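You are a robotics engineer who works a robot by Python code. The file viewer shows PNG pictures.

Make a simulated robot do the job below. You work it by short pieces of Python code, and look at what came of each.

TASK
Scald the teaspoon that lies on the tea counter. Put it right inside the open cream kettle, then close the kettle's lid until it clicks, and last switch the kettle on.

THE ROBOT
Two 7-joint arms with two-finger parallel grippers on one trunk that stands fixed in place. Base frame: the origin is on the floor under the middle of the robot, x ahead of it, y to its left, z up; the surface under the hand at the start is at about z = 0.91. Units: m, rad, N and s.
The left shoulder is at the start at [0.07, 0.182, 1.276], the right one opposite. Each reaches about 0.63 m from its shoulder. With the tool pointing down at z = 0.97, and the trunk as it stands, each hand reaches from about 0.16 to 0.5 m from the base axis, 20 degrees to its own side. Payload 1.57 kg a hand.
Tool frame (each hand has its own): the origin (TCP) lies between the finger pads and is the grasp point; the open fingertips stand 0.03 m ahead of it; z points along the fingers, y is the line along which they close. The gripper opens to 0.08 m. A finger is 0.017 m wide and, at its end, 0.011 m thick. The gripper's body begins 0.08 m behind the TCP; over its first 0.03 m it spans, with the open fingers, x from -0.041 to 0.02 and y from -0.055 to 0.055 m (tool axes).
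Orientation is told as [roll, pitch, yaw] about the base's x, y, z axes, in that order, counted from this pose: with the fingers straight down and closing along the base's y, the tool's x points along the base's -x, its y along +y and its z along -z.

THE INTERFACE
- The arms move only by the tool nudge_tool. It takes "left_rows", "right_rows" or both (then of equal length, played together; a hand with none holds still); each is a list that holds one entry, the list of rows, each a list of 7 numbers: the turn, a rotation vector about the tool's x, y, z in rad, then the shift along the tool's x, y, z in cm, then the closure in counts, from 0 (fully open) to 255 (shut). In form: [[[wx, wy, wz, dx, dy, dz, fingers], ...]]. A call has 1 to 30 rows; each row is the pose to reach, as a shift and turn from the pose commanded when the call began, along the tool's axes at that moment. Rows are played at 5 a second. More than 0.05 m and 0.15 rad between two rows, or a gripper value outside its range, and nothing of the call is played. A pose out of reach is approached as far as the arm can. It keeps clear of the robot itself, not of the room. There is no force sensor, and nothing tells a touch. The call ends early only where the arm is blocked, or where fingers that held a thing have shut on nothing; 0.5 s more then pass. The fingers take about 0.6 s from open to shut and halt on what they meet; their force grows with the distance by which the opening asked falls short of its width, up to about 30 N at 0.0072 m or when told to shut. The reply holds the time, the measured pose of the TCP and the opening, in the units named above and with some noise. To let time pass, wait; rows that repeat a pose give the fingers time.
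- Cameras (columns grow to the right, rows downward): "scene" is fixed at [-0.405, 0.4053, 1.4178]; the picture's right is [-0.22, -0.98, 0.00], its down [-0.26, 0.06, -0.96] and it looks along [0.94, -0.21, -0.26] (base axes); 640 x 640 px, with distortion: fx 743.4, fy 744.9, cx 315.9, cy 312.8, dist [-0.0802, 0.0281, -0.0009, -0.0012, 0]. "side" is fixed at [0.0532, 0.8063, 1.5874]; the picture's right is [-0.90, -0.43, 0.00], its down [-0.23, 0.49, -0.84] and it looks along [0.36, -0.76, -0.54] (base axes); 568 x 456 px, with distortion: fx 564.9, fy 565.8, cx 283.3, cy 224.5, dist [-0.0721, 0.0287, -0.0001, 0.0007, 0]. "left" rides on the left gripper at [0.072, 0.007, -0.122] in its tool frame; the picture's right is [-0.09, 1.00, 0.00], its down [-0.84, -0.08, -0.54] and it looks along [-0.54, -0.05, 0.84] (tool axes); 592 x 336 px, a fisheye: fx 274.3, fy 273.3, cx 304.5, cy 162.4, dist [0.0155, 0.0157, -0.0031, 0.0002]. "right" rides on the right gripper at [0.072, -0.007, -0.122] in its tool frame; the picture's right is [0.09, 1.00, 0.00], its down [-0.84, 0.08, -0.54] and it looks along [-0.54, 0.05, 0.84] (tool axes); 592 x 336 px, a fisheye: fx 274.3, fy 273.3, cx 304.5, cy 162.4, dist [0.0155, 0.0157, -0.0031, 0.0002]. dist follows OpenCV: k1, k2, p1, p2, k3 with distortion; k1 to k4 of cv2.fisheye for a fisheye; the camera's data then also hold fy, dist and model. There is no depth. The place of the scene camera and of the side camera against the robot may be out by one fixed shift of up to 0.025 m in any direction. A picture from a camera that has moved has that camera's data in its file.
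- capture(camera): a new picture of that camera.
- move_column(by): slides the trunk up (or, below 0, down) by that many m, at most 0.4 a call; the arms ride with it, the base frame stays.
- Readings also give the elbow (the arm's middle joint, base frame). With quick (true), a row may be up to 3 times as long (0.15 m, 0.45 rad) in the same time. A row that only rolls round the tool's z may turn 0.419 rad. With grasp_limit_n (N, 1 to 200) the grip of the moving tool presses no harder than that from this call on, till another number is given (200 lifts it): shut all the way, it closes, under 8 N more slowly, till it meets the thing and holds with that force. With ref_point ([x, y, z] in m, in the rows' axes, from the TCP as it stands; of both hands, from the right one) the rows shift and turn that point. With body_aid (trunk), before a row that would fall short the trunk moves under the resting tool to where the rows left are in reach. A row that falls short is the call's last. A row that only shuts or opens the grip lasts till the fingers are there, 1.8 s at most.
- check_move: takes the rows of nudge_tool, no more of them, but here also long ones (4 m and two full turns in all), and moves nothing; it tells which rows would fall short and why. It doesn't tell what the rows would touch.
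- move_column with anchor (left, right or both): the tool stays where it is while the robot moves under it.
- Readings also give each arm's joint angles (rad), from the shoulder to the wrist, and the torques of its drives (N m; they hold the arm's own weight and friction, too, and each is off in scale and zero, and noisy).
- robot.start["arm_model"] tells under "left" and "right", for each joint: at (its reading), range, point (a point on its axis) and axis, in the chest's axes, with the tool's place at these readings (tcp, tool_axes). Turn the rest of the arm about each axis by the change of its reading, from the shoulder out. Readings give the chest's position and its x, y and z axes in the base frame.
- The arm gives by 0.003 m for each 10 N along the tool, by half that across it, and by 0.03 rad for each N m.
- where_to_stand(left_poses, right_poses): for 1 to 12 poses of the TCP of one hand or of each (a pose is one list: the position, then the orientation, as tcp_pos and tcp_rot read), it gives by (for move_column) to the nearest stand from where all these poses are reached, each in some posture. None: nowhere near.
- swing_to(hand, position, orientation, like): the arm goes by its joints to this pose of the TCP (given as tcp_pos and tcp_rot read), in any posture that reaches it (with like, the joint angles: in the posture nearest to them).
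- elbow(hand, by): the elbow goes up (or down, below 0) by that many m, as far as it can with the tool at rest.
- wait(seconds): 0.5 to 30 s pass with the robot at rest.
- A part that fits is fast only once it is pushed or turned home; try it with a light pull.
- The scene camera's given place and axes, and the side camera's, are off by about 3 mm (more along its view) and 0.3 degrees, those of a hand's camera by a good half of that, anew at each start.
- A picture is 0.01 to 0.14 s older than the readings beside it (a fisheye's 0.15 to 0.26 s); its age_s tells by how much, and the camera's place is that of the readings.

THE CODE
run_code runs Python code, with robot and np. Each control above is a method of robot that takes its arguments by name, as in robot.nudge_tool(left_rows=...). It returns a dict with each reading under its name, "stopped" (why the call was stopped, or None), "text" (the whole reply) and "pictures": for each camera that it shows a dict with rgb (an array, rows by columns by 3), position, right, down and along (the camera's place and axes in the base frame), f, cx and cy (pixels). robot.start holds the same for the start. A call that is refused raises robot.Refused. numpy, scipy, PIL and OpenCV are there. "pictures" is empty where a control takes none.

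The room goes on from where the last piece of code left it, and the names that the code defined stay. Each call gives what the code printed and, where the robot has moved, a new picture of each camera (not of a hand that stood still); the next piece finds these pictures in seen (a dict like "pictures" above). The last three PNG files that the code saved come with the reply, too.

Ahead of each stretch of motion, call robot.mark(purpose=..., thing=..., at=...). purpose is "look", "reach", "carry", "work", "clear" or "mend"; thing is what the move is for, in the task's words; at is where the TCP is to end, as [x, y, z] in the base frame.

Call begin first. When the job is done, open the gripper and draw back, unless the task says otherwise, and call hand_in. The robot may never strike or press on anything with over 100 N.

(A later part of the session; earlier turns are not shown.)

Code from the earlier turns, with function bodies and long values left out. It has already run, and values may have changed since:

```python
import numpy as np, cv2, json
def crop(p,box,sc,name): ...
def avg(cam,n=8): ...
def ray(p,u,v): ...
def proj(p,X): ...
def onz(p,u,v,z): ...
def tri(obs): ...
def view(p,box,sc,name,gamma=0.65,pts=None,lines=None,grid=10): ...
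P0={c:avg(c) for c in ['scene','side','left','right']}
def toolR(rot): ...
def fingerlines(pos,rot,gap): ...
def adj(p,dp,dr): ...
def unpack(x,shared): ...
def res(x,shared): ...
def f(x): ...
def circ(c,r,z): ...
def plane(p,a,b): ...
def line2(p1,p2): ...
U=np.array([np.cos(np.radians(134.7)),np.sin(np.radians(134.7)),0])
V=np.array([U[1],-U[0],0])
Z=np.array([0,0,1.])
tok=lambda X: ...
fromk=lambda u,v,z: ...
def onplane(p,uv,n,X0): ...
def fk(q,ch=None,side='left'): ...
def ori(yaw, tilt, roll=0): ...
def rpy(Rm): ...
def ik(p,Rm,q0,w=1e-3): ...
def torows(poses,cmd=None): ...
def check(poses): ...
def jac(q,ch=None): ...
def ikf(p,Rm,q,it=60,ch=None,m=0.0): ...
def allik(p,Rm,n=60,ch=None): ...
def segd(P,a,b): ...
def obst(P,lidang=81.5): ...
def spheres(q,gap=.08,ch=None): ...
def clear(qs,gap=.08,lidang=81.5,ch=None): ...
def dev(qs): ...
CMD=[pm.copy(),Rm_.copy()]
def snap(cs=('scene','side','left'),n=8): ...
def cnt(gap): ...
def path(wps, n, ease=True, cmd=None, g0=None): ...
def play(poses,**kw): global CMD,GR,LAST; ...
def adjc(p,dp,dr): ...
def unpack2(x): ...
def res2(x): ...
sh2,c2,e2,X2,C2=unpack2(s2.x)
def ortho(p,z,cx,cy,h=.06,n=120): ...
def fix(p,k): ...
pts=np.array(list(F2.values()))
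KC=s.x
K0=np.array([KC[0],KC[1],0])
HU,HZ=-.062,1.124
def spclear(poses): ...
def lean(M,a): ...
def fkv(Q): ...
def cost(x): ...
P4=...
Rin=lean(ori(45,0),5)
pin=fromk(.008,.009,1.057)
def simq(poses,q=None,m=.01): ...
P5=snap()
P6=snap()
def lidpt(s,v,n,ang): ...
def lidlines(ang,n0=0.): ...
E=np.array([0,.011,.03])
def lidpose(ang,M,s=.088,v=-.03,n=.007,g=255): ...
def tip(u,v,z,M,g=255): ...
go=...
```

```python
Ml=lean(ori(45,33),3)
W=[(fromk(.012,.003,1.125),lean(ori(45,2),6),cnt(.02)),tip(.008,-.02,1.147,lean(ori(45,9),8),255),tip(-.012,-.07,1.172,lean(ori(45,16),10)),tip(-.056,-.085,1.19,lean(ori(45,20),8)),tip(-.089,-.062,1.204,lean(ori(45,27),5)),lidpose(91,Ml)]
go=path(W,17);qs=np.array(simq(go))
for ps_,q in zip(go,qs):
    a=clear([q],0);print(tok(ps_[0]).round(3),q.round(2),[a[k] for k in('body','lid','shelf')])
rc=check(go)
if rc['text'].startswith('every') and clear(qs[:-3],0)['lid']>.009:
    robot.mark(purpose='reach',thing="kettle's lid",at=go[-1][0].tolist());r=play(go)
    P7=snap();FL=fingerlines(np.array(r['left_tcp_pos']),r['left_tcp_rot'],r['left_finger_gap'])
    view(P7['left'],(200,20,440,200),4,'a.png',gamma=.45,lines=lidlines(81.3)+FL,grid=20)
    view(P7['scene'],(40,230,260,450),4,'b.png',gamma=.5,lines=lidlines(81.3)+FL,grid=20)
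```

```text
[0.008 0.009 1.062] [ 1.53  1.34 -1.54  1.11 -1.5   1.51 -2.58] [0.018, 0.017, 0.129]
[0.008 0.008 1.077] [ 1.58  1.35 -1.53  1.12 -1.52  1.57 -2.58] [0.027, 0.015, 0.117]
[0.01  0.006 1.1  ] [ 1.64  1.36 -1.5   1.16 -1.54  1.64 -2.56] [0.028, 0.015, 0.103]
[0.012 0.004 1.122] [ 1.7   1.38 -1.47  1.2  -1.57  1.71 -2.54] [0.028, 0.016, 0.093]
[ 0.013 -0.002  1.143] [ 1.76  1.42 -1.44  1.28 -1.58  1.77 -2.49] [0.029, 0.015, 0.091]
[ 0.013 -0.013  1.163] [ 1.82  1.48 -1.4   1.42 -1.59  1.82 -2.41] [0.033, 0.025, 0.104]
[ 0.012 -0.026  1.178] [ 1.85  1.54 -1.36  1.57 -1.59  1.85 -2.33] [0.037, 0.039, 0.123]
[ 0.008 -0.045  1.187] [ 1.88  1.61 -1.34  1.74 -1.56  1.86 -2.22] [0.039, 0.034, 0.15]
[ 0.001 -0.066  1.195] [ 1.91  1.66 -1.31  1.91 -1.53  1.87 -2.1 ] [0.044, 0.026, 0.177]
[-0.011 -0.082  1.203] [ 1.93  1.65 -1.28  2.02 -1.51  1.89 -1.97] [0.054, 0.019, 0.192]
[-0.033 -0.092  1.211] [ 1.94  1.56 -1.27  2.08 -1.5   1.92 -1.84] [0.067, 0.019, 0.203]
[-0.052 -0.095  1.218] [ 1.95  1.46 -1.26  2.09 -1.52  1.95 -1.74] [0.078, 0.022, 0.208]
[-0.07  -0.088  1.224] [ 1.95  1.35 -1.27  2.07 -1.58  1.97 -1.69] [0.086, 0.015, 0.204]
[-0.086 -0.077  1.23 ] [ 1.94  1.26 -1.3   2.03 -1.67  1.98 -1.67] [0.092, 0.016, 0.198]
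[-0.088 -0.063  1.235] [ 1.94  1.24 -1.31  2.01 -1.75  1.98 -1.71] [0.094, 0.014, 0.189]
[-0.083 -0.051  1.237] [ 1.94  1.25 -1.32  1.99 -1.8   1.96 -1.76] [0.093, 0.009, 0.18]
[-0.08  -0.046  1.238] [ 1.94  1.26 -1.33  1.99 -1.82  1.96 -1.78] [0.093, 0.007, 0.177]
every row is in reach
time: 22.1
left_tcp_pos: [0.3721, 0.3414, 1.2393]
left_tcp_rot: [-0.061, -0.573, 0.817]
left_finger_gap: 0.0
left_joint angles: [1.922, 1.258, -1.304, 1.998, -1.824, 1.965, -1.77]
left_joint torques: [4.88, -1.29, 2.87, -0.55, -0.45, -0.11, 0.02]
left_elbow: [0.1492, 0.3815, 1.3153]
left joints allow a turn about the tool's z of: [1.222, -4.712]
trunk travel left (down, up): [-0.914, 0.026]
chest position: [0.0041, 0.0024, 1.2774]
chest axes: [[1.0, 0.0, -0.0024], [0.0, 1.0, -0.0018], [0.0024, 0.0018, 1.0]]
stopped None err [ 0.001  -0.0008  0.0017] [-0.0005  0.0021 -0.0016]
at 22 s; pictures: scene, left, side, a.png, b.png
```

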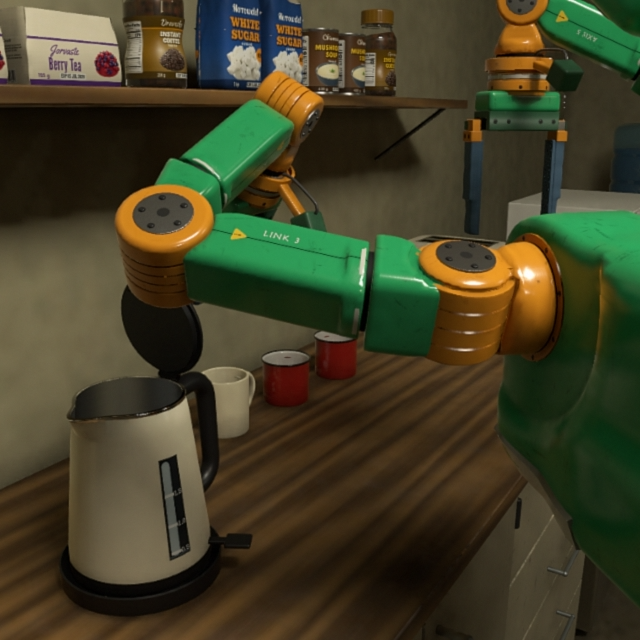

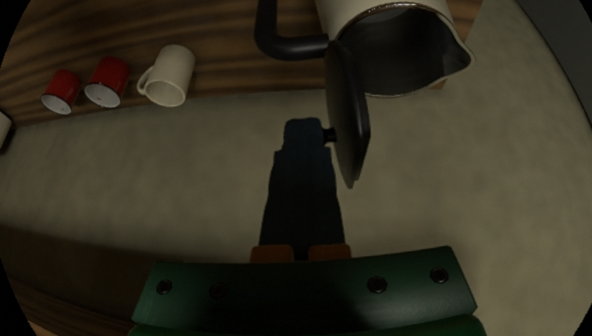

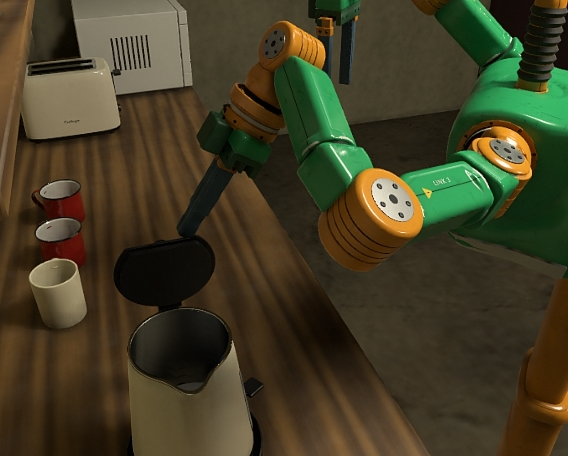

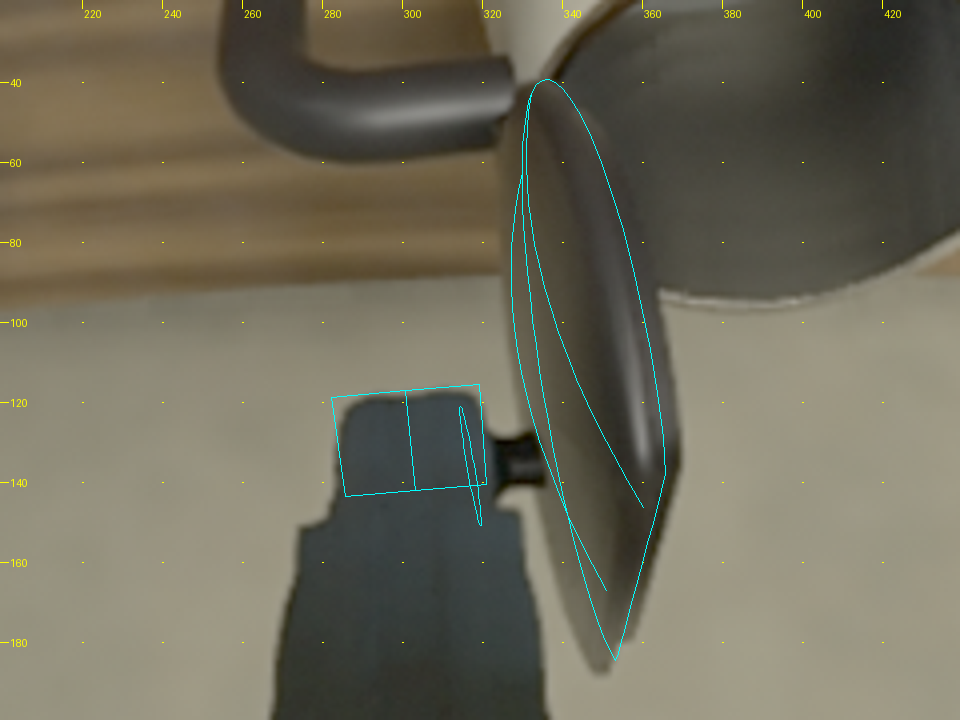

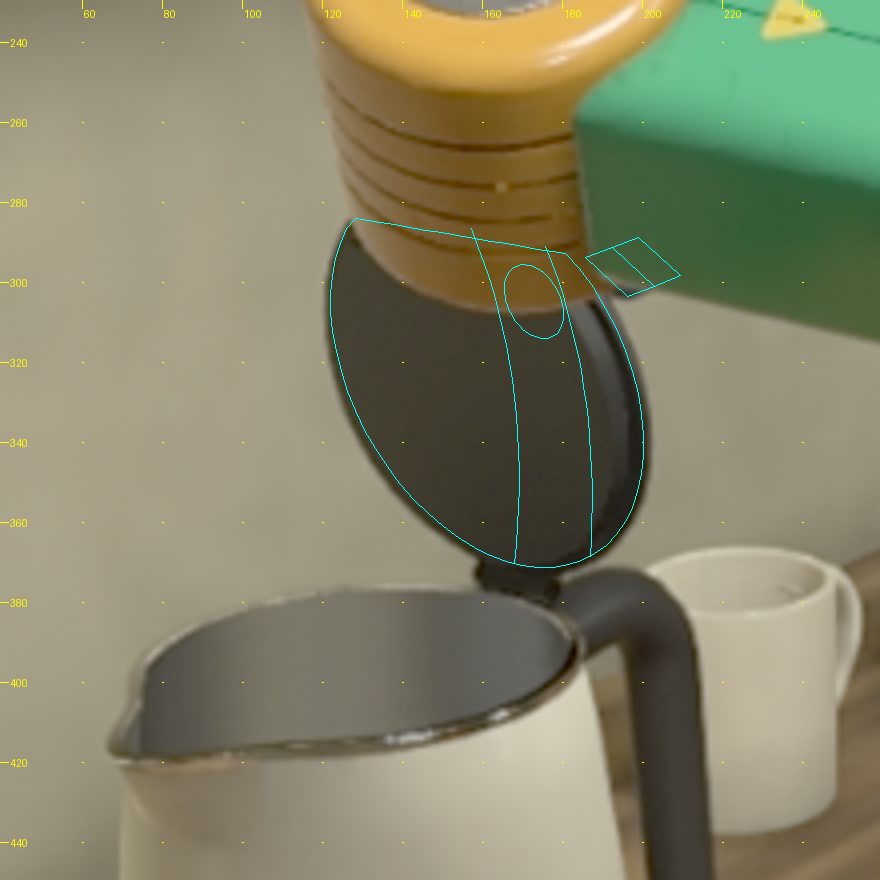

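```python
W=[lidpose(a,lean(ori(45,10+23*a/91),3),s=.087,v=-.029,n=.007) for a in np.linspace(85,2,14)]
go=path(W,14);qs=np.array(simq(go));print(qs.max(0),clear(qs,0,0),tok(go[-1][0]+go[-1][1]@E))
rc=check(go)
def force(r):
    q=np.array(r['left_joint angles']);p,M,J,_=jac(q);return q,J,np.array(r['left_joint torques'])
if rc['text'].startswith('every'):
    robot.mark(purpose='work',thing="kettle's lid",at=go[-1][0].tolist());r=play(go);R8=r
    P8=snap();FL=fingerlines(np.array(r['left_tcp_pos']),r['left_tcp_rot'],r['left_finger_gap'])
    view(P8['left'],(160,40,440,230),4,'a.png',gamma=.45,lines=lidlines(0)+FL,grid=20)
    view(P8['scene'],(55,340,215,440),6,'b.png',gamma=.5,lines=lidlines(0)[:2]+FL,grid=20)
    view(P8['side'],(110,270,250,410),6,'c.png',gamma=.5,lines=lidlines(0)[:2]+FL,grid=20)
```

```text
[ 1.9383  1.5647 -1.2812  1.9841 -1.6355  1.9755 -1.7885] {'body': 0.021, 'spout': 0.044, 'handle': 0.065, 'lid': -0.001, 'shelf': 0.138, 'counter': 0.228, 'rhand': 0.163} [ 0.0247 -0.029   1.134 ]
every row is in reach
time: 25.2
left_tcp_pos: [0.3132, 0.418, 1.1634]
left_tcp_rot: [-0.052, -0.179, 0.798]
left_finger_gap: 0.0
left_joint angles: [1.778, 1.564, -1.351, 1.696, -1.634, 1.843, -2.244]
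left_joint torques: [3.35, -0.45, 3.18, 0.16, -0.08, -0.21, -0.03]
left_elbow: [0.0936, 0.401, 1.2863]
left joints allow a turn about the tool's z of: [0.698, -5.236]
trunk travel left (down, up): [-0.914, 0.026]
chest position: [0.0038, 0.0028, 1.2774]
chest axes: [[1.0, 0.0, -0.0021], [0.0, 1.0, -0.0022], [0.0021, 0.0022, 1.0]]
stopped None err [ 0.0008 -0.0004 -0.0007] [-0.0019  0.0036  0.0031]
at 25 s; pictures: scene, left, side, a.png, b.png, c.png
```

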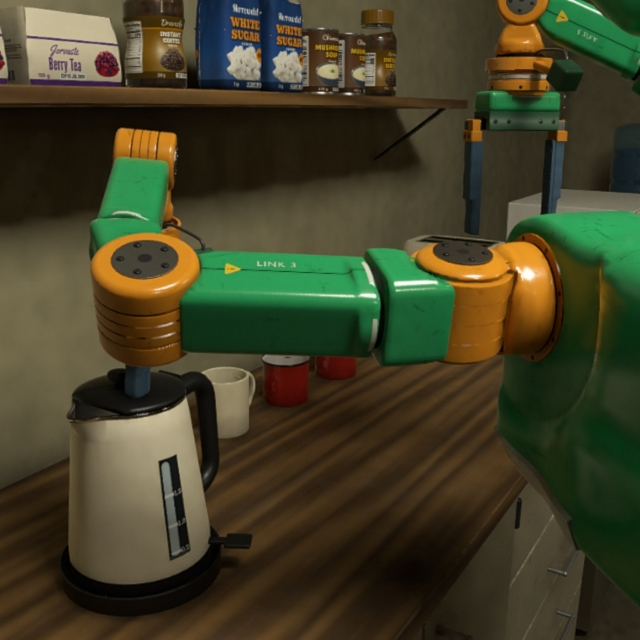

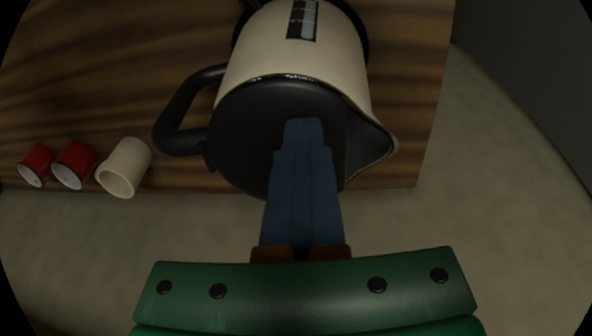

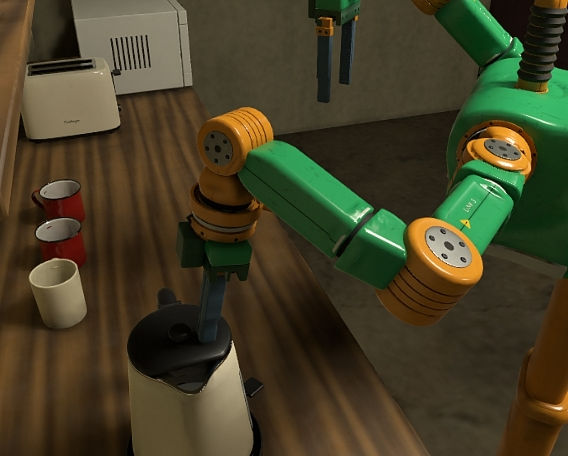

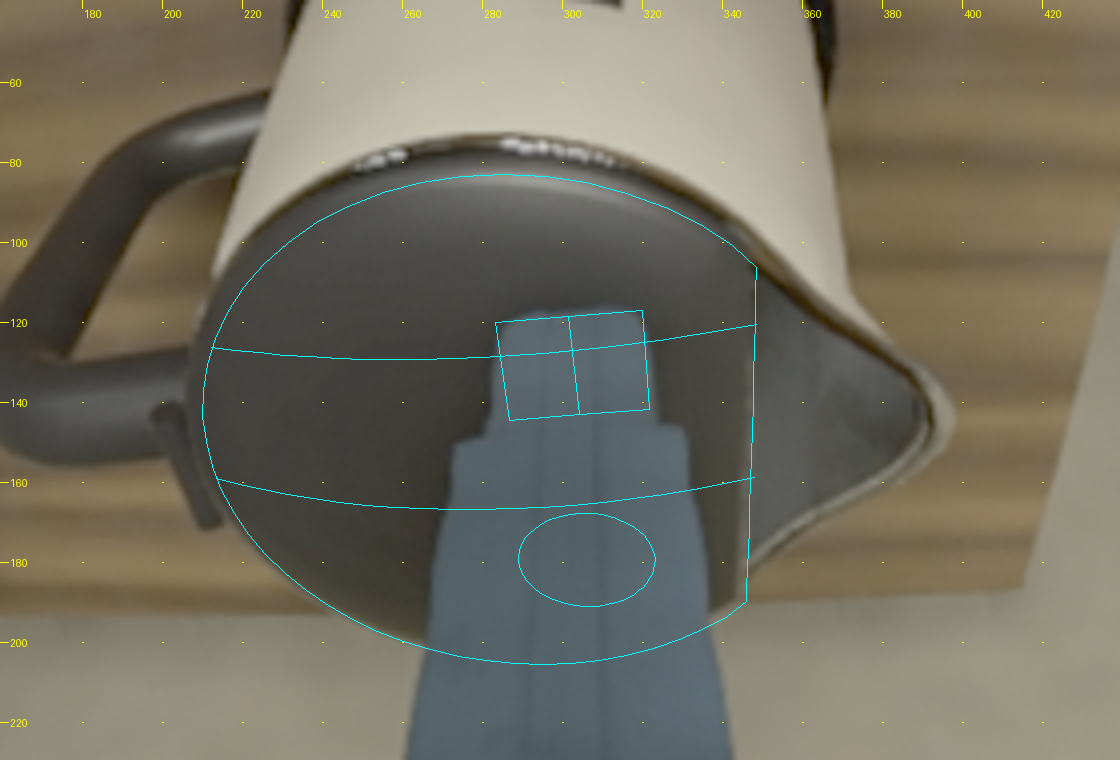

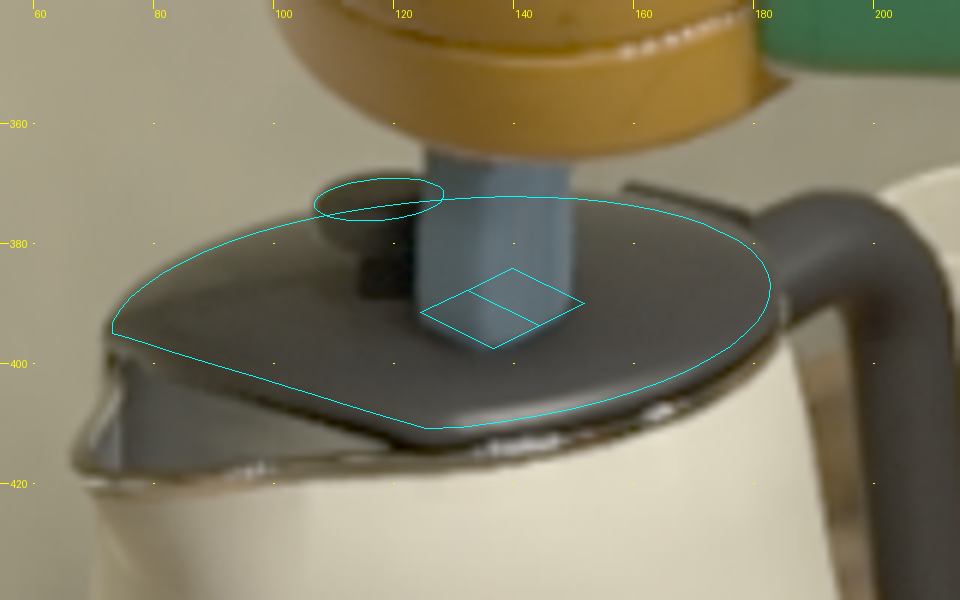

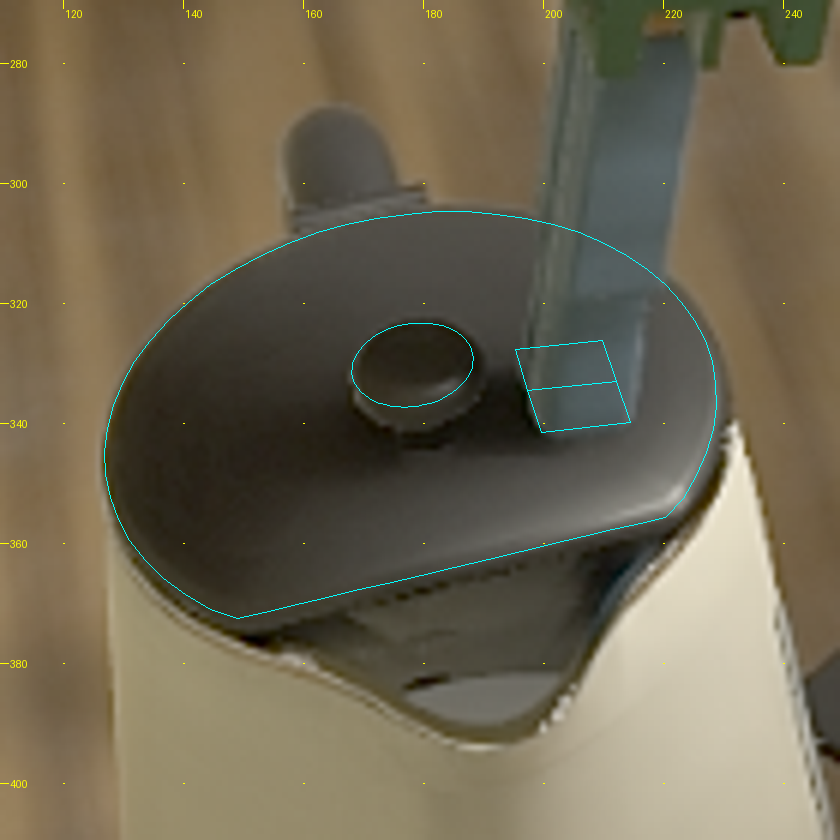

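```python
p1=CMD[0]-Z*.004;M1=CMD[1]
robot.mark(purpose='work',thing="kettle's lid",at=p1.tolist());r=play([(p1+Z*.002,M1,255),(p1,M1,255)]);R9=r
P9=snap()
q,J,t1=force(R9);_,_,t0=force(R8);print('dF',np.linalg.lstsq(J[:3].T,t1-t0,rcond=None)[0],'dz',np.array(R9['left_tcp_pos'])-R8['left_tcp_pos'])
view(P9['scene'],(55,340,215,440),6,'b.png',gamma=.5,lines=lidlines(0)[:2],grid=20)
view(P9['side'],(110,270,250,410),6,'c.png',gamma=.5,lines=lidlines(0)[:2],grid=20)
def shift(a,b,box):
    A,B_=[p['rgbf'].mean(2)[box[1]:box[3],box[0]:box[2]].astype(np.float32) for p in(a,b)]
    w=np.eye(2,3,dtype=np.float32);cc,w=cv2.findTransformECC(A,B_,w,cv2.MOTION_TRANSLATION,(3,100,1e-6),None,1);return w[:,2].round(2),round(cc,3)
print(shift(P8['scene'],P9['scene'],(72,364,120,396)),shift(P8['side'],P9['side'],(160,318,193,347)),shift(P0['scene'],P9['scene'],(60,440,200,600)))
```

```text
time: 26.1
left_tcp_pos: [0.3131, 0.419, 1.1611]
left_tcp_rot: [-0.05, -0.178, 0.798]
left_finger_gap: 0.0
left_joint angles: [1.77, 1.571, -1.358, 1.702, -1.634, 1.829, -2.244]
left_joint torques: [2.83, -0.44, 2.88, -0.39, -0.2, -0.13, -0.06]
left_elbow: [0.0918, 0.4008, 1.2872]
left joints allow a turn about the tool's z of: [0.698, -5.236]
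trunk travel left (down, up): [-0.914, 0.026]
chest position: [0.0036, 0.0025, 1.2774]
chest axes: [[1.0, 0.0, -0.0019], [0.0, 1.0, -0.002], [0.0019, 0.002, 1.0]]
stopped None err [0.0007 0.0006 0.001 ] [-0.0012  0.0057  0.0035]
dF [ 0.8423  1.2848 -2.1316] dz [-0.0001  0.001  -0.0023]
(array([-0.01,  0.  ], dtype=float32), 1.0) (array([0.04, 0.07], dtype=float32), 0.993) (array([ 0.01, -0.  ], dtype=float32), 0.911)
at 26 s; pictures: scene, left, side, b.png, c.png
```

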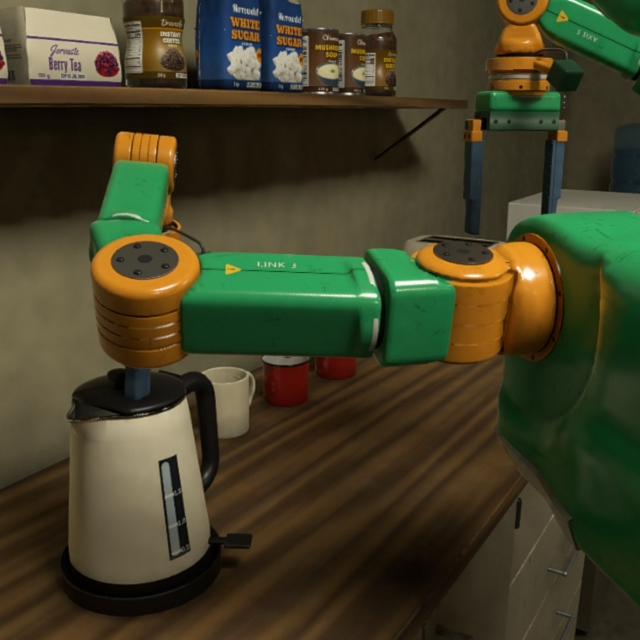

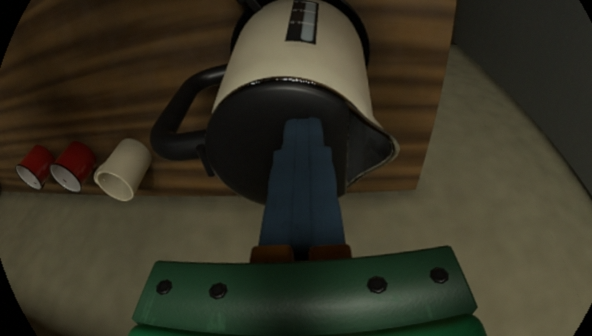

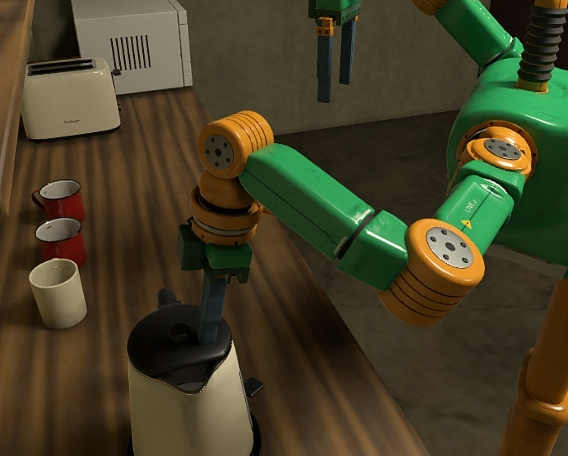

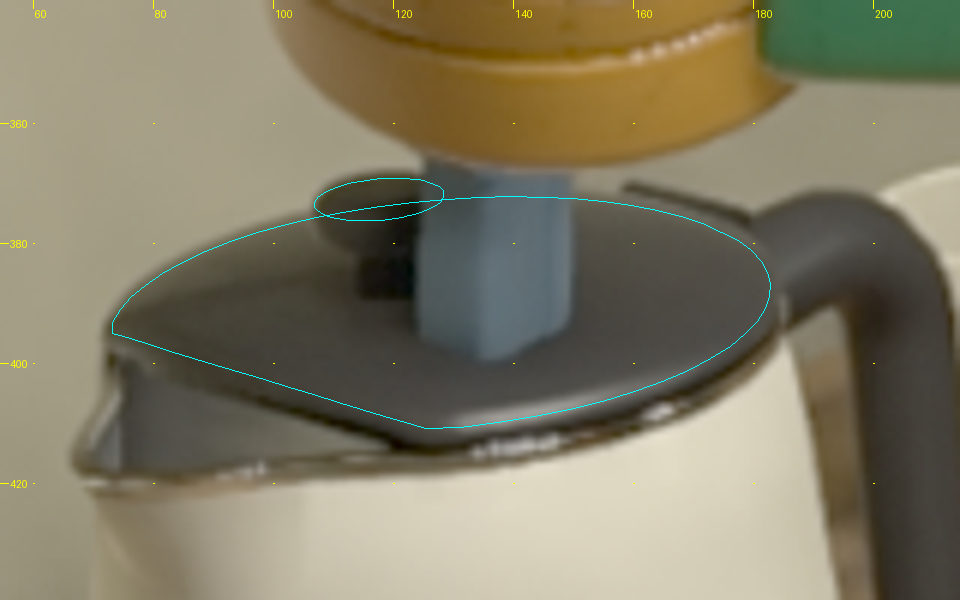

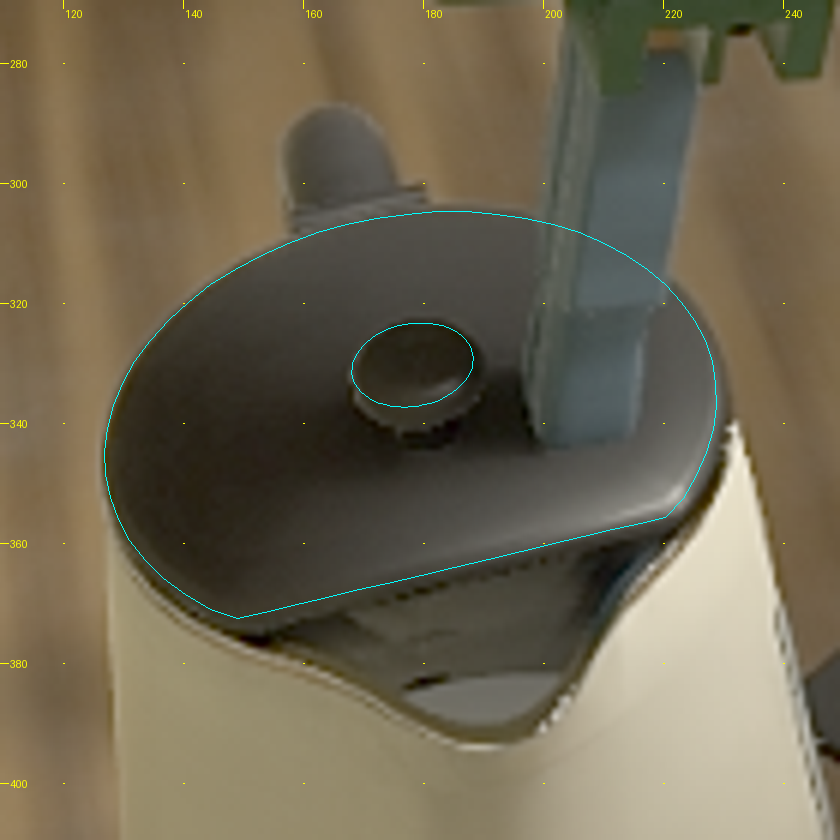

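```python
p1=CMD[0]-Z*.0035
r=play([(p1,M1,255)]);R10=r
P10=snap()
q,J,t1=force(R10);print('dF',np.linalg.lstsq(J[:3].T,t1-t0,rcond=None)[0],'dz',np.array(R10['left_tcp_pos'])-R8['left_tcp_pos'])
print(shift(P8['scene'],P10['scene'],(72,364,120,396)),shift(P8['side'],P10['side'],(160,318,193,347)),shift(P0['scene'],P10['scene'],(60,440,200,600)))
# switch geometry
sw={'FO':[(C2['scene'],251.5,534),(C2['side'],251.5,376.3),(C2['l1'],522,38),(P4['left'],358.3+3,56.5)],
    'NO':[(C2['scene'],249,545.3),(C2['side'],263,384.3),(C2['l1'],542.5,25),(P4['left'],375+3,48.3)],
    'NI':[(C2['scene'],224,545),(C2['side'],250,395),(C2['l1'],552,38)],
    'FI':[(C2['scene'],226.7,533.3),(C2['l1'],531,50.5)],
    'root':[(C2['scene'],209.5,538.5),(C2['l1'],548,52),(P4['left'],384+3,81)]}
SW={k:tri(v)[0] for k,v in sw.items()}
for k,v in sw.items():print(k,tri(v),np.linalg.norm(SW[k][:2]-KC[:2]))
SC=np.mean([SW[k] for k in('FO','NO','NI','FI')],0);rd=SC-K0;rd[2]=0;print(SC,np.linalg.norm(rd));rd/=np.linalg.norm(rd);wyaw=np.degrees(np.arctan2(-rd[1],-rd[0]));print(wyaw)
```

```text
time: 26.4
left_tcp_pos: [0.3128, 0.4188, 1.161]
left_tcp_rot: [-0.052, -0.186, 0.799]
left_finger_gap: 0.0
left_joint angles: [1.766, 1.574, -1.358, 1.707, -1.635, 1.822, -2.243]
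left_joint torques: [0.16, -0.2, 0.31, 0.4, 0.59, 0.46, 0.02]
left_elbow: [0.0923, 0.4028, 1.2877]
left joints allow a turn about the tool's z of: [0.698, -5.236]
trunk travel left (down, up): [-0.914, 0.026]
chest position: [0.0026, 0.0022, 1.278]
chest axes: [[1.0, 0.0, -0.0013], [0.0, 1.0, -0.0018], [0.0013, 0.0018, 1.0]]
stopped None err [0.0004 0.0004 0.0044] [ 0.0031 -0.0013  0.0041]
dF [ -1.1664  -2.2251 -11.9874] dz [-0.0004  0.0008 -0.0024]
(array([0.13, 0.01], dtype=float32), 1.0) (array([ 0.24, -0.04], dtype=float32), 0.98) (array([0.1, 0.1], dtype=float32), 0.911)
FO (array([0.3259, 0.3064, 0.947 ]), [array([0.5, 0.3]), array([-0., -0.]), array([ 0.1, -0.2]), array([0.1, 0.7])]) 0.12726059139007065
NO (array([0.303 , 0.3127, 0.9475]), [array([0.3, 0.2]), array([0.4, 0. ]), array([-0.4, -0.3]), array([0.1, 1. ])]) 0.12720356876066607
NI (array([0.3101, 0.3397, 0.9483]), [array([ 0.2, -0.7]), array([0.1, 0.6]), array([-0.2, -0.1])]) 0.09939846565943834
FI (array([0.3358, 0.3343, 0.9463]), [array([-0.1, -0.2]), array([-0.1, -0.3])]) 0.09816810414493804
root (array([0.3263, 0.3546, 0.9483]), [array([ 0. , -0.5]), array([ 0., -1.]), array([-0.1,  0.4])]) 0.08010143388680728
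[0.3187 0.3233 0.9473] 0.11229135488930317
75.10884622945395
at 26 s; pictures: scene, side
```

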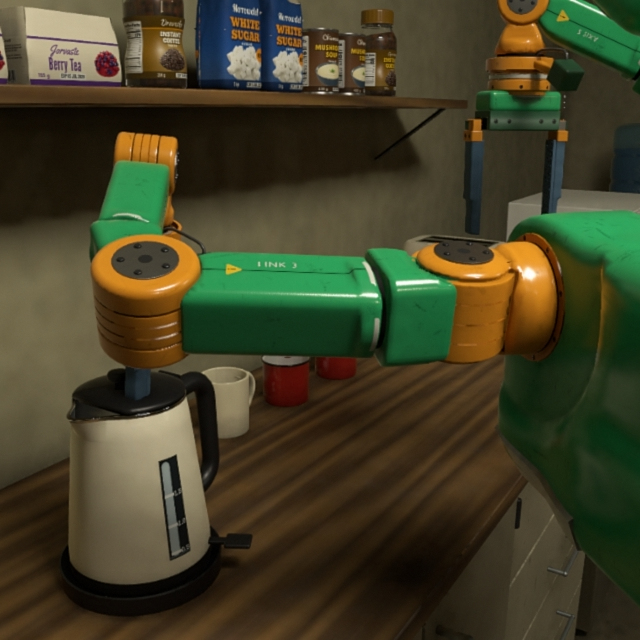

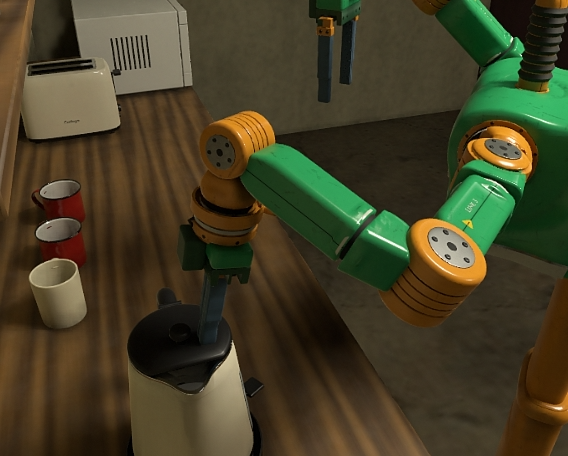

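```python
Ms=ori(wyaw-5,10)
def tipw(X,M,g=255): return (np.array(X)-M@[0,0,.03],M,g)
SCp=SC+rd*.002
W=[(CMD[0]+Z*.016-V*.004,M1,255),tip(-.012,-.075,1.142,lean(ori(52,10),2)),tipw(np.r_[SCp[:2]+rd[:2]*.002+U[:2]*.006,1.07],ori(64,10)),tipw(np.r_[SCp[:2],1.0],Ms),tipw(SCp+Z*.012,Ms)]
go=path(W,15);qs=np.array(simq(go))
for ps_,q in zip(go,qs):
    a=clear([q],0,0);print(tok(ps_[0]).round(3),q.round(2),[a[k] for k in('body','lid','handle','rhand')])
rc=check(go+[tipw(SCp-Z*.015,Ms)])
if rc['text'].startswith('every') and clear(qs[2:],0,0)['body']>.01:
    robot.mark(purpose='reach',thing="kettle's switch",at=go[-1][0].tolist());r=play(go);R11=r
    P11=snap();FL=fingerlines(np.array(r['left_tcp_pos']),r['left_tcp_rot'],r['left_finger_gap'])
    SL=[np.array([SW[k] for k in('FO','NO','NI','FI','FO')])]
    view(P11['left'],(220,60,400,190),5,'a.png',gamma=.45,lines=SL+FL,grid=20)
    view(P11['scene'],(170,490,290,590),8,'b.png',gamma=.5,lines=SL+FL)
    view(P11['scene'],(55,340,215,440),6,'c.png',gamma=.5,lines=lidlines(0)[:2],grid=20)
    print(shift(P8['scene'],P11['scene'],(72,380,110,396)))
```

```text
[ 0.016 -0.035  1.163] [ 1.77  1.57 -1.35  1.69 -1.63  1.84 -2.26] [0.019, -0.002, 0.064, 0.209]
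[ 0.015 -0.039  1.173] [ 1.8   1.56 -1.33  1.7  -1.63  1.88 -2.25] [0.026, 0.008, 0.071, 0.209]
[ 0.007 -0.054  1.172] [ 1.8   1.57 -1.32  1.79 -1.6   1.9  -2.12] [0.022, 0.007, 0.072, 0.209]
[-0.007 -0.075  1.172] [ 1.8   1.55 -1.32  1.9  -1.56  1.93 -1.92] [0.024, 0.012, 0.077, 0.209]
[-0.018 -0.086  1.169] [ 1.8   1.52 -1.33  1.96 -1.54  1.94 -1.78] [0.028, 0.021, 0.079, 0.206]
[-0.031 -0.095  1.156] [ 1.76  1.49 -1.36  2.02 -1.55  1.9  -1.64] [0.029, 0.029, 0.077, 0.188]
[-0.042 -0.101  1.136] [ 1.71  1.46 -1.4   2.07 -1.58  1.84 -1.51] [0.035, 0.038, 0.076, 0.175]
[-0.051 -0.105  1.114] [ 1.66  1.43 -1.45  2.1  -1.63  1.77 -1.41] [0.039, 0.048, 0.078, 0.169]
[-0.055 -0.105  1.094] [ 1.61  1.42 -1.49  2.1  -1.68  1.71 -1.35] [0.038, 0.054, 0.081, 0.171]
[-0.058 -0.104  1.073] [ 1.55  1.4  -1.53  2.09 -1.73  1.64 -1.29] [0.036, 0.044, 0.074, 0.177]
[-0.059 -0.104  1.051] [ 1.5   1.39 -1.58  2.07 -1.79  1.56 -1.24] [0.034, 0.036, 0.059, 0.182]
[-0.06  -0.103  1.028] [ 1.44  1.37 -1.62  2.05 -1.84  1.49 -1.21] [0.031, 0.036, 0.05, 0.188]
[-0.06  -0.103  1.007] [ 1.39  1.35 -1.66  2.03 -1.89  1.41 -1.19] [0.028, 0.04, 0.049, 0.195]
[-0.06  -0.103  0.993] [ 1.35  1.33 -1.68  2.01 -1.93  1.36 -1.18] [0.026, 0.042, 0.052, 0.201]
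[-0.06  -0.103  0.989] [ 1.34  1.33 -1.69  2.   -1.94  1.35 -1.18] [0.026, 0.043, 0.052, 0.203]
every row is in reach
time: 29.8
left_tcp_pos: [0.3167, 0.3169, 0.9897]
left_tcp_rot: [-0.001, -0.172, 1.226]
left_finger_gap: 0.0
left_joint angles: [1.377, 1.326, -1.731, 2.004, -1.934, 1.342, -1.162]
left_joint torques: [4.47, 1.29, 3.25, 0.5, -0.12, -0.05, -0.06]
left_elbow: [0.1405, 0.3892, 1.2592]
left joints allow a turn about the tool's z of: [1.745, -4.189]
trunk travel left (down, up): [-0.914, 0.026]
chest position: [0.0028, 0.0015, 1.2767]
chest axes: [[1.0, 0.0, -0.0024], [0.0, 1.0, -0.0017], [0.0024, 0.0017, 1.0]]
stopped None err [0.0003 0.0005 0.0009] [-0.0027 -0.0001  0.0022]
(array([-0.14,  0.18], dtype=float32), 0.994)
at 30 s; pictures: scene, left, side, a.png, b.png, c.png
```

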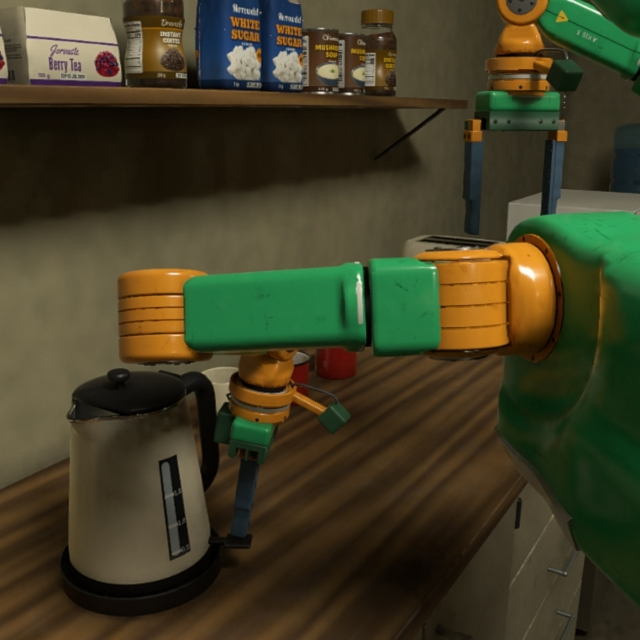

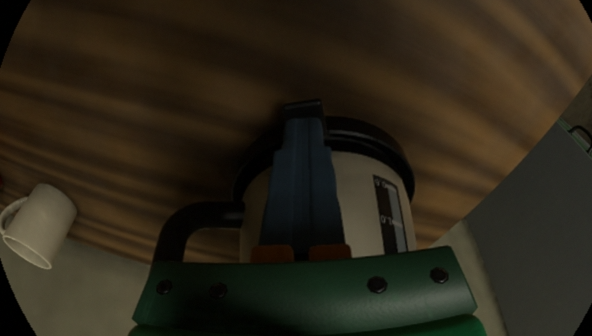

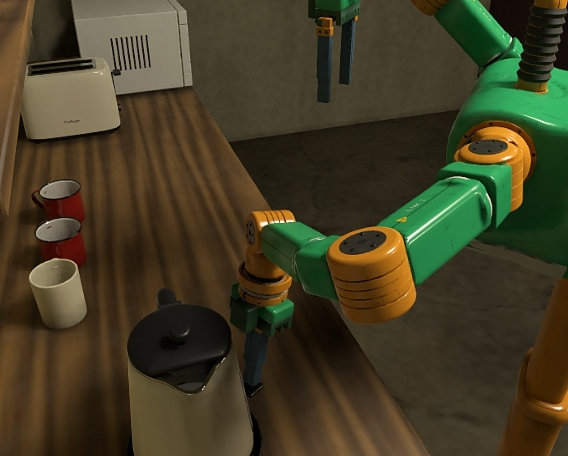

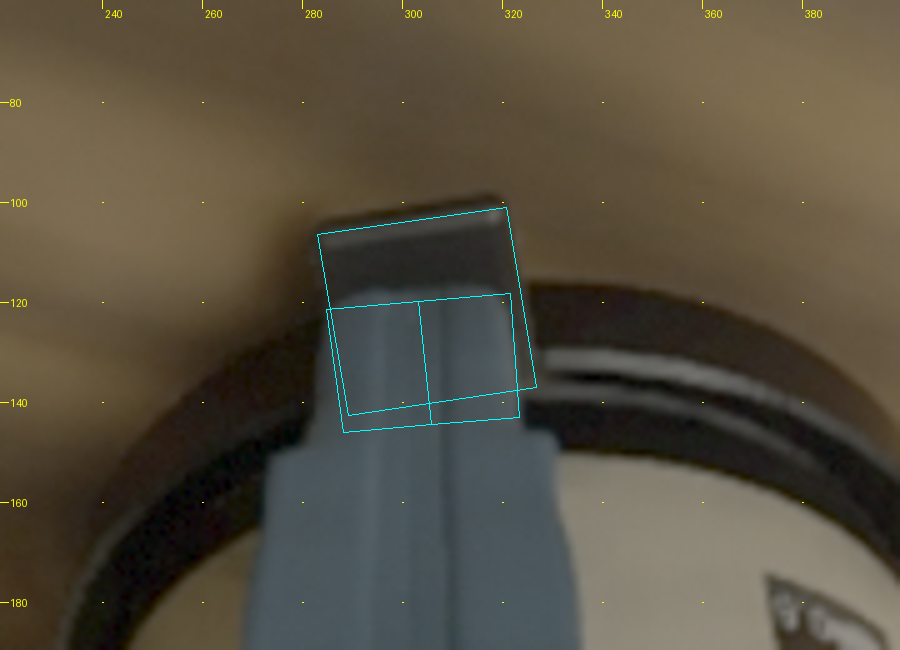

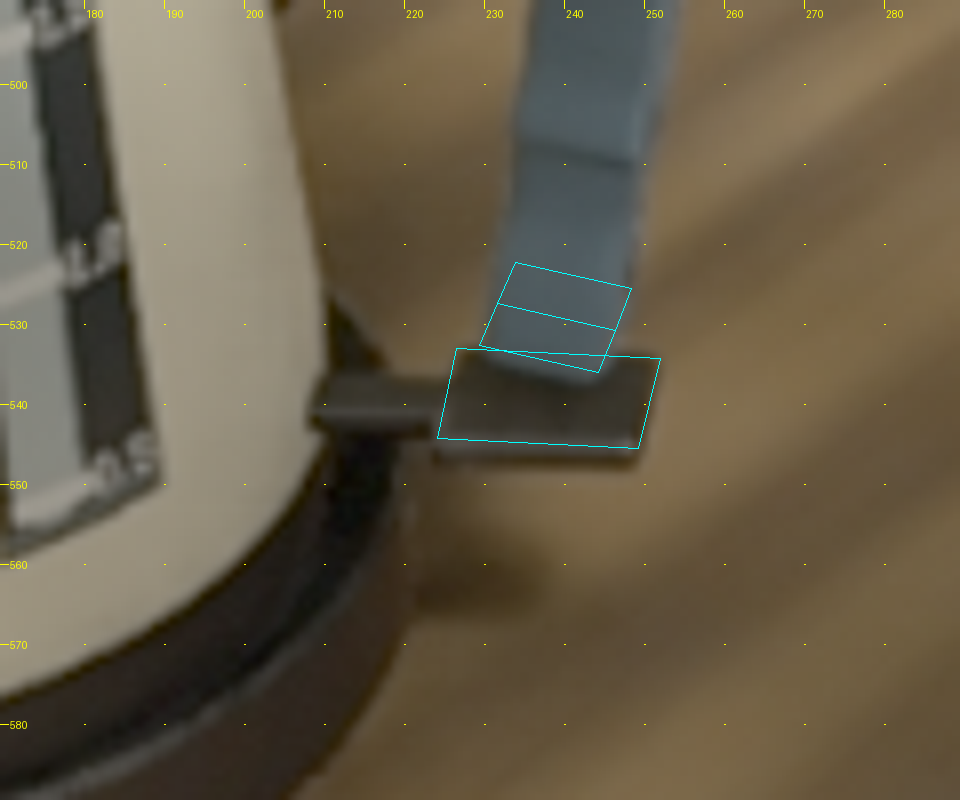

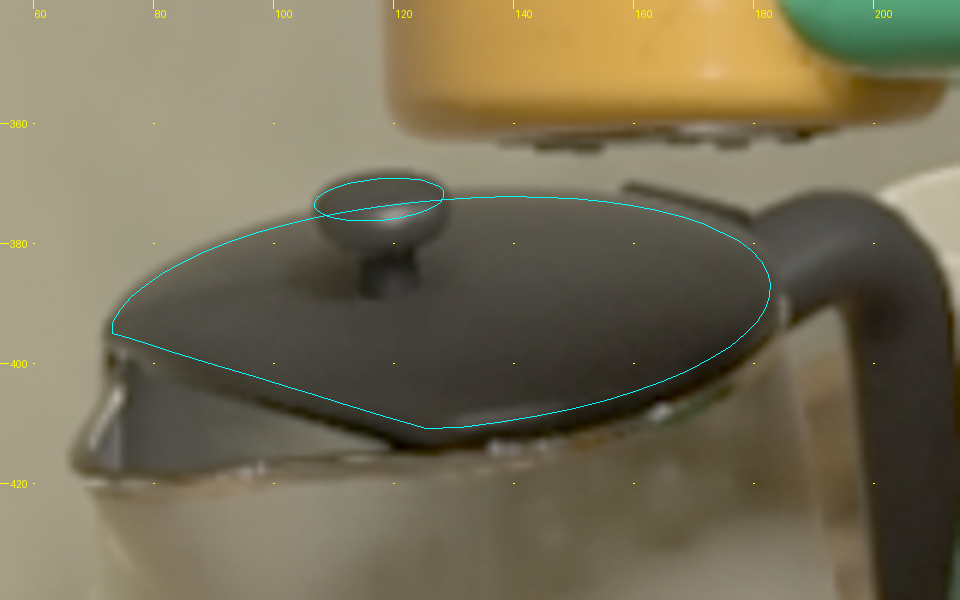

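```python
go=path([tipw(SCp-Z*.0065,Ms)],5)
robot.mark(purpose='work',thing="kettle's switch",at=go[-1][0].tolist());r=play(go);R12=r
P12=snap()
q,J,t1=force(R12);t0=force(R11)[2];print('dF',np.linalg.lstsq(J[:3].T,t1-t0,rcond=None)[0])
view(P12['scene'],(170,490,290,590),8,'b.png',gamma=.5,lines=SL)
print(shift(P11['scene'],P12['scene'],(66,366,180,430)))
```

```text
time: 31.2
left_tcp_pos: [0.3158, 0.3169, 0.9707]
left_tcp_rot: [-0.002, -0.174, 1.226]
left_finger_gap: 0.0
left_joint angles: [1.326, 1.302, -1.754, 1.967, -1.977, 1.279, -1.147]
left_joint torques: [3.37, 0.47, 2.35, 0.21, 0.17, -0.09, -0.05]
left_elbow: [0.1485, 0.3876, 1.2538]
left joints allow a turn about the tool's z of: [1.745, -4.189]
trunk travel left (down, up): [-0.914, 0.026]
chest position: [0.0026, 0.0013, 1.2772]
chest axes: [[1.0, 0.0, -0.0019], [0.0, 1.0, -0.0015], [0.0019, 0.0015, 1.0]]
stopped None err [-0.0006  0.0005  0.0004] [-0.0012 -0.0017  0.002 ]
dF [ 1.1753 -0.6129 -6.2636]
(array([-0.06,  0.13], dtype=float32), 0.931)
at 31 s; pictures: scene, left, side, b.png
```

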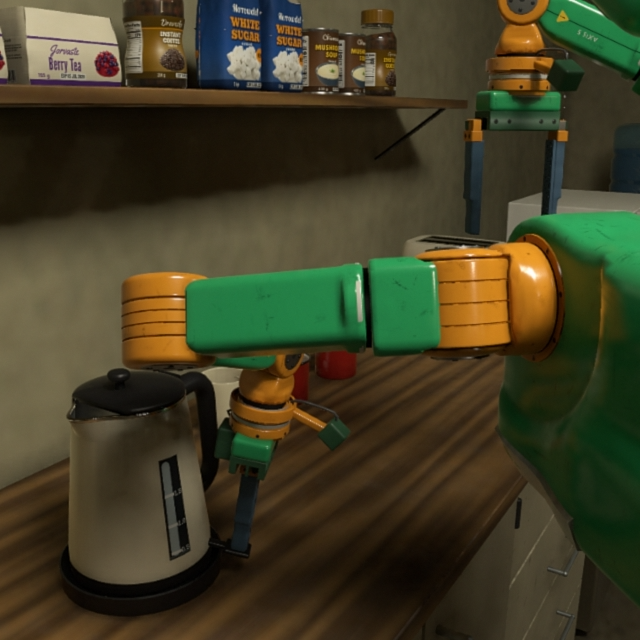

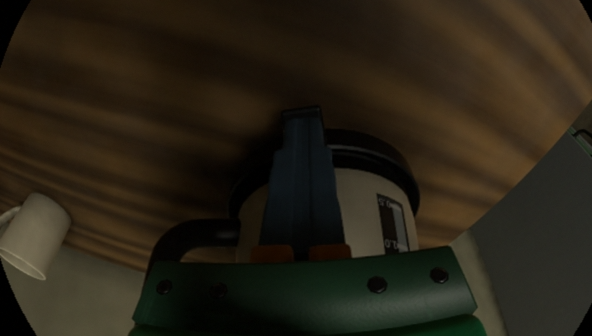

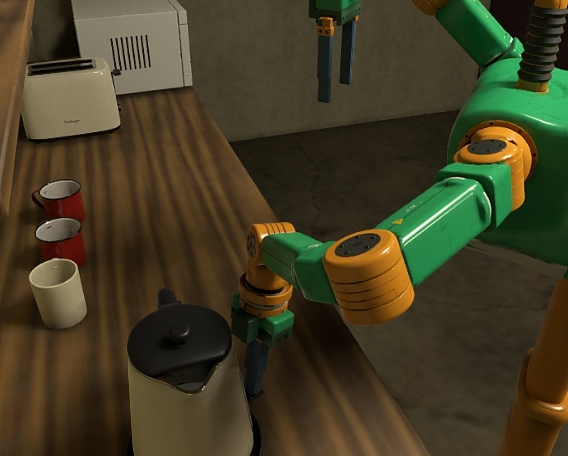

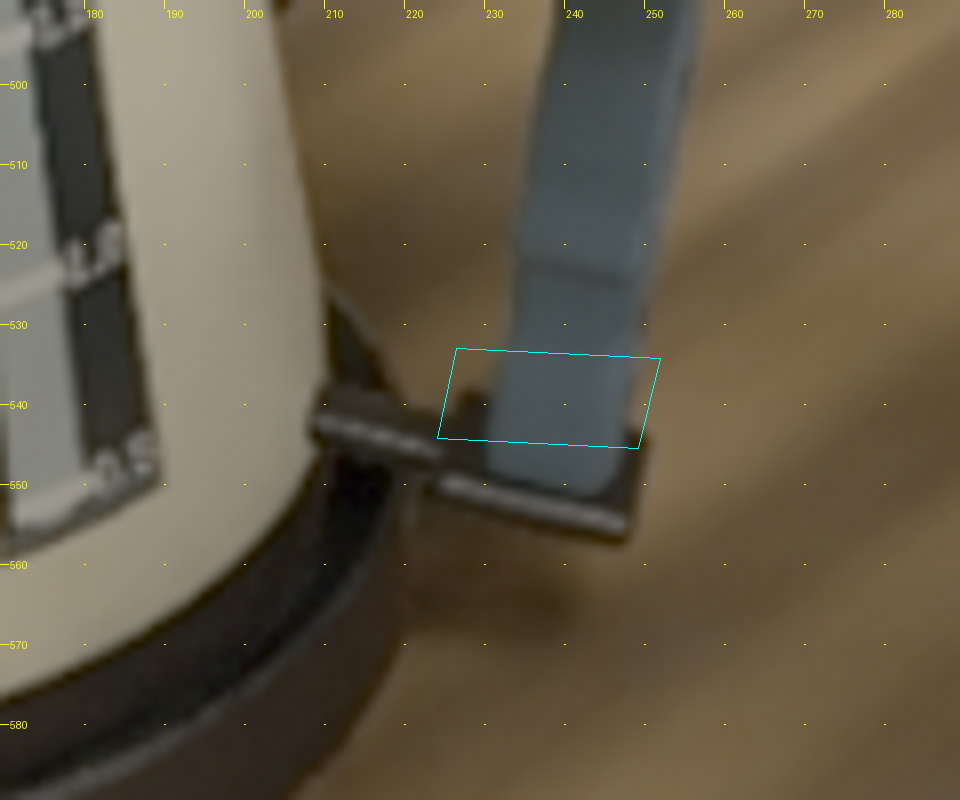

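```python
r=play([tipw(SCp-Z*.0095,Ms)]);R13=r
P13=snap()
q,J,t1=force(R13);print('dF',np.linalg.lstsq(J[:3].T,t1-t0,rcond=None)[0])
view(P13['scene'],(170,490,290,590),8,'b.png',gamma=.5,lines=SL)
print(shift(P11['scene'],P13['scene'],(66,380,180,430)))
```

```text
time: 31.5
left_tcp_pos: [0.3157, 0.3168, 0.9704]
left_tcp_rot: [-0.003, -0.177, 1.225]
left_finger_gap: 0.0
left_joint angles: [1.323, 1.299, -1.754, 1.967, -1.983, 1.279, -1.141]
left_joint torques: [0.98, -0.11, 0.6, 0.51, 0.78, -0.49, 0.03]
left_elbow: [0.1462, 0.3866, 1.2518]
left joints allow a turn about the tool's z of: [1.92, -4.189]
trunk travel left (down, up): [-0.914, 0.026]
chest position: [0.0009, 0.0019, 1.2782]
chest axes: [[1.0, 0.0001, -0.0013], [-0.0001, 1.0, -0.0014], [0.0013, 0.0014, 1.0]]
stopped None err [-0.0007  0.0004  0.0031] [ 0.0013 -0.0036  0.0008]
dF [  0.6051  -2.1396 -15.0344]
(array([0.15, 0.01], dtype=float32), 0.973)
at 32 s; pictures: scene, side, b.png
```

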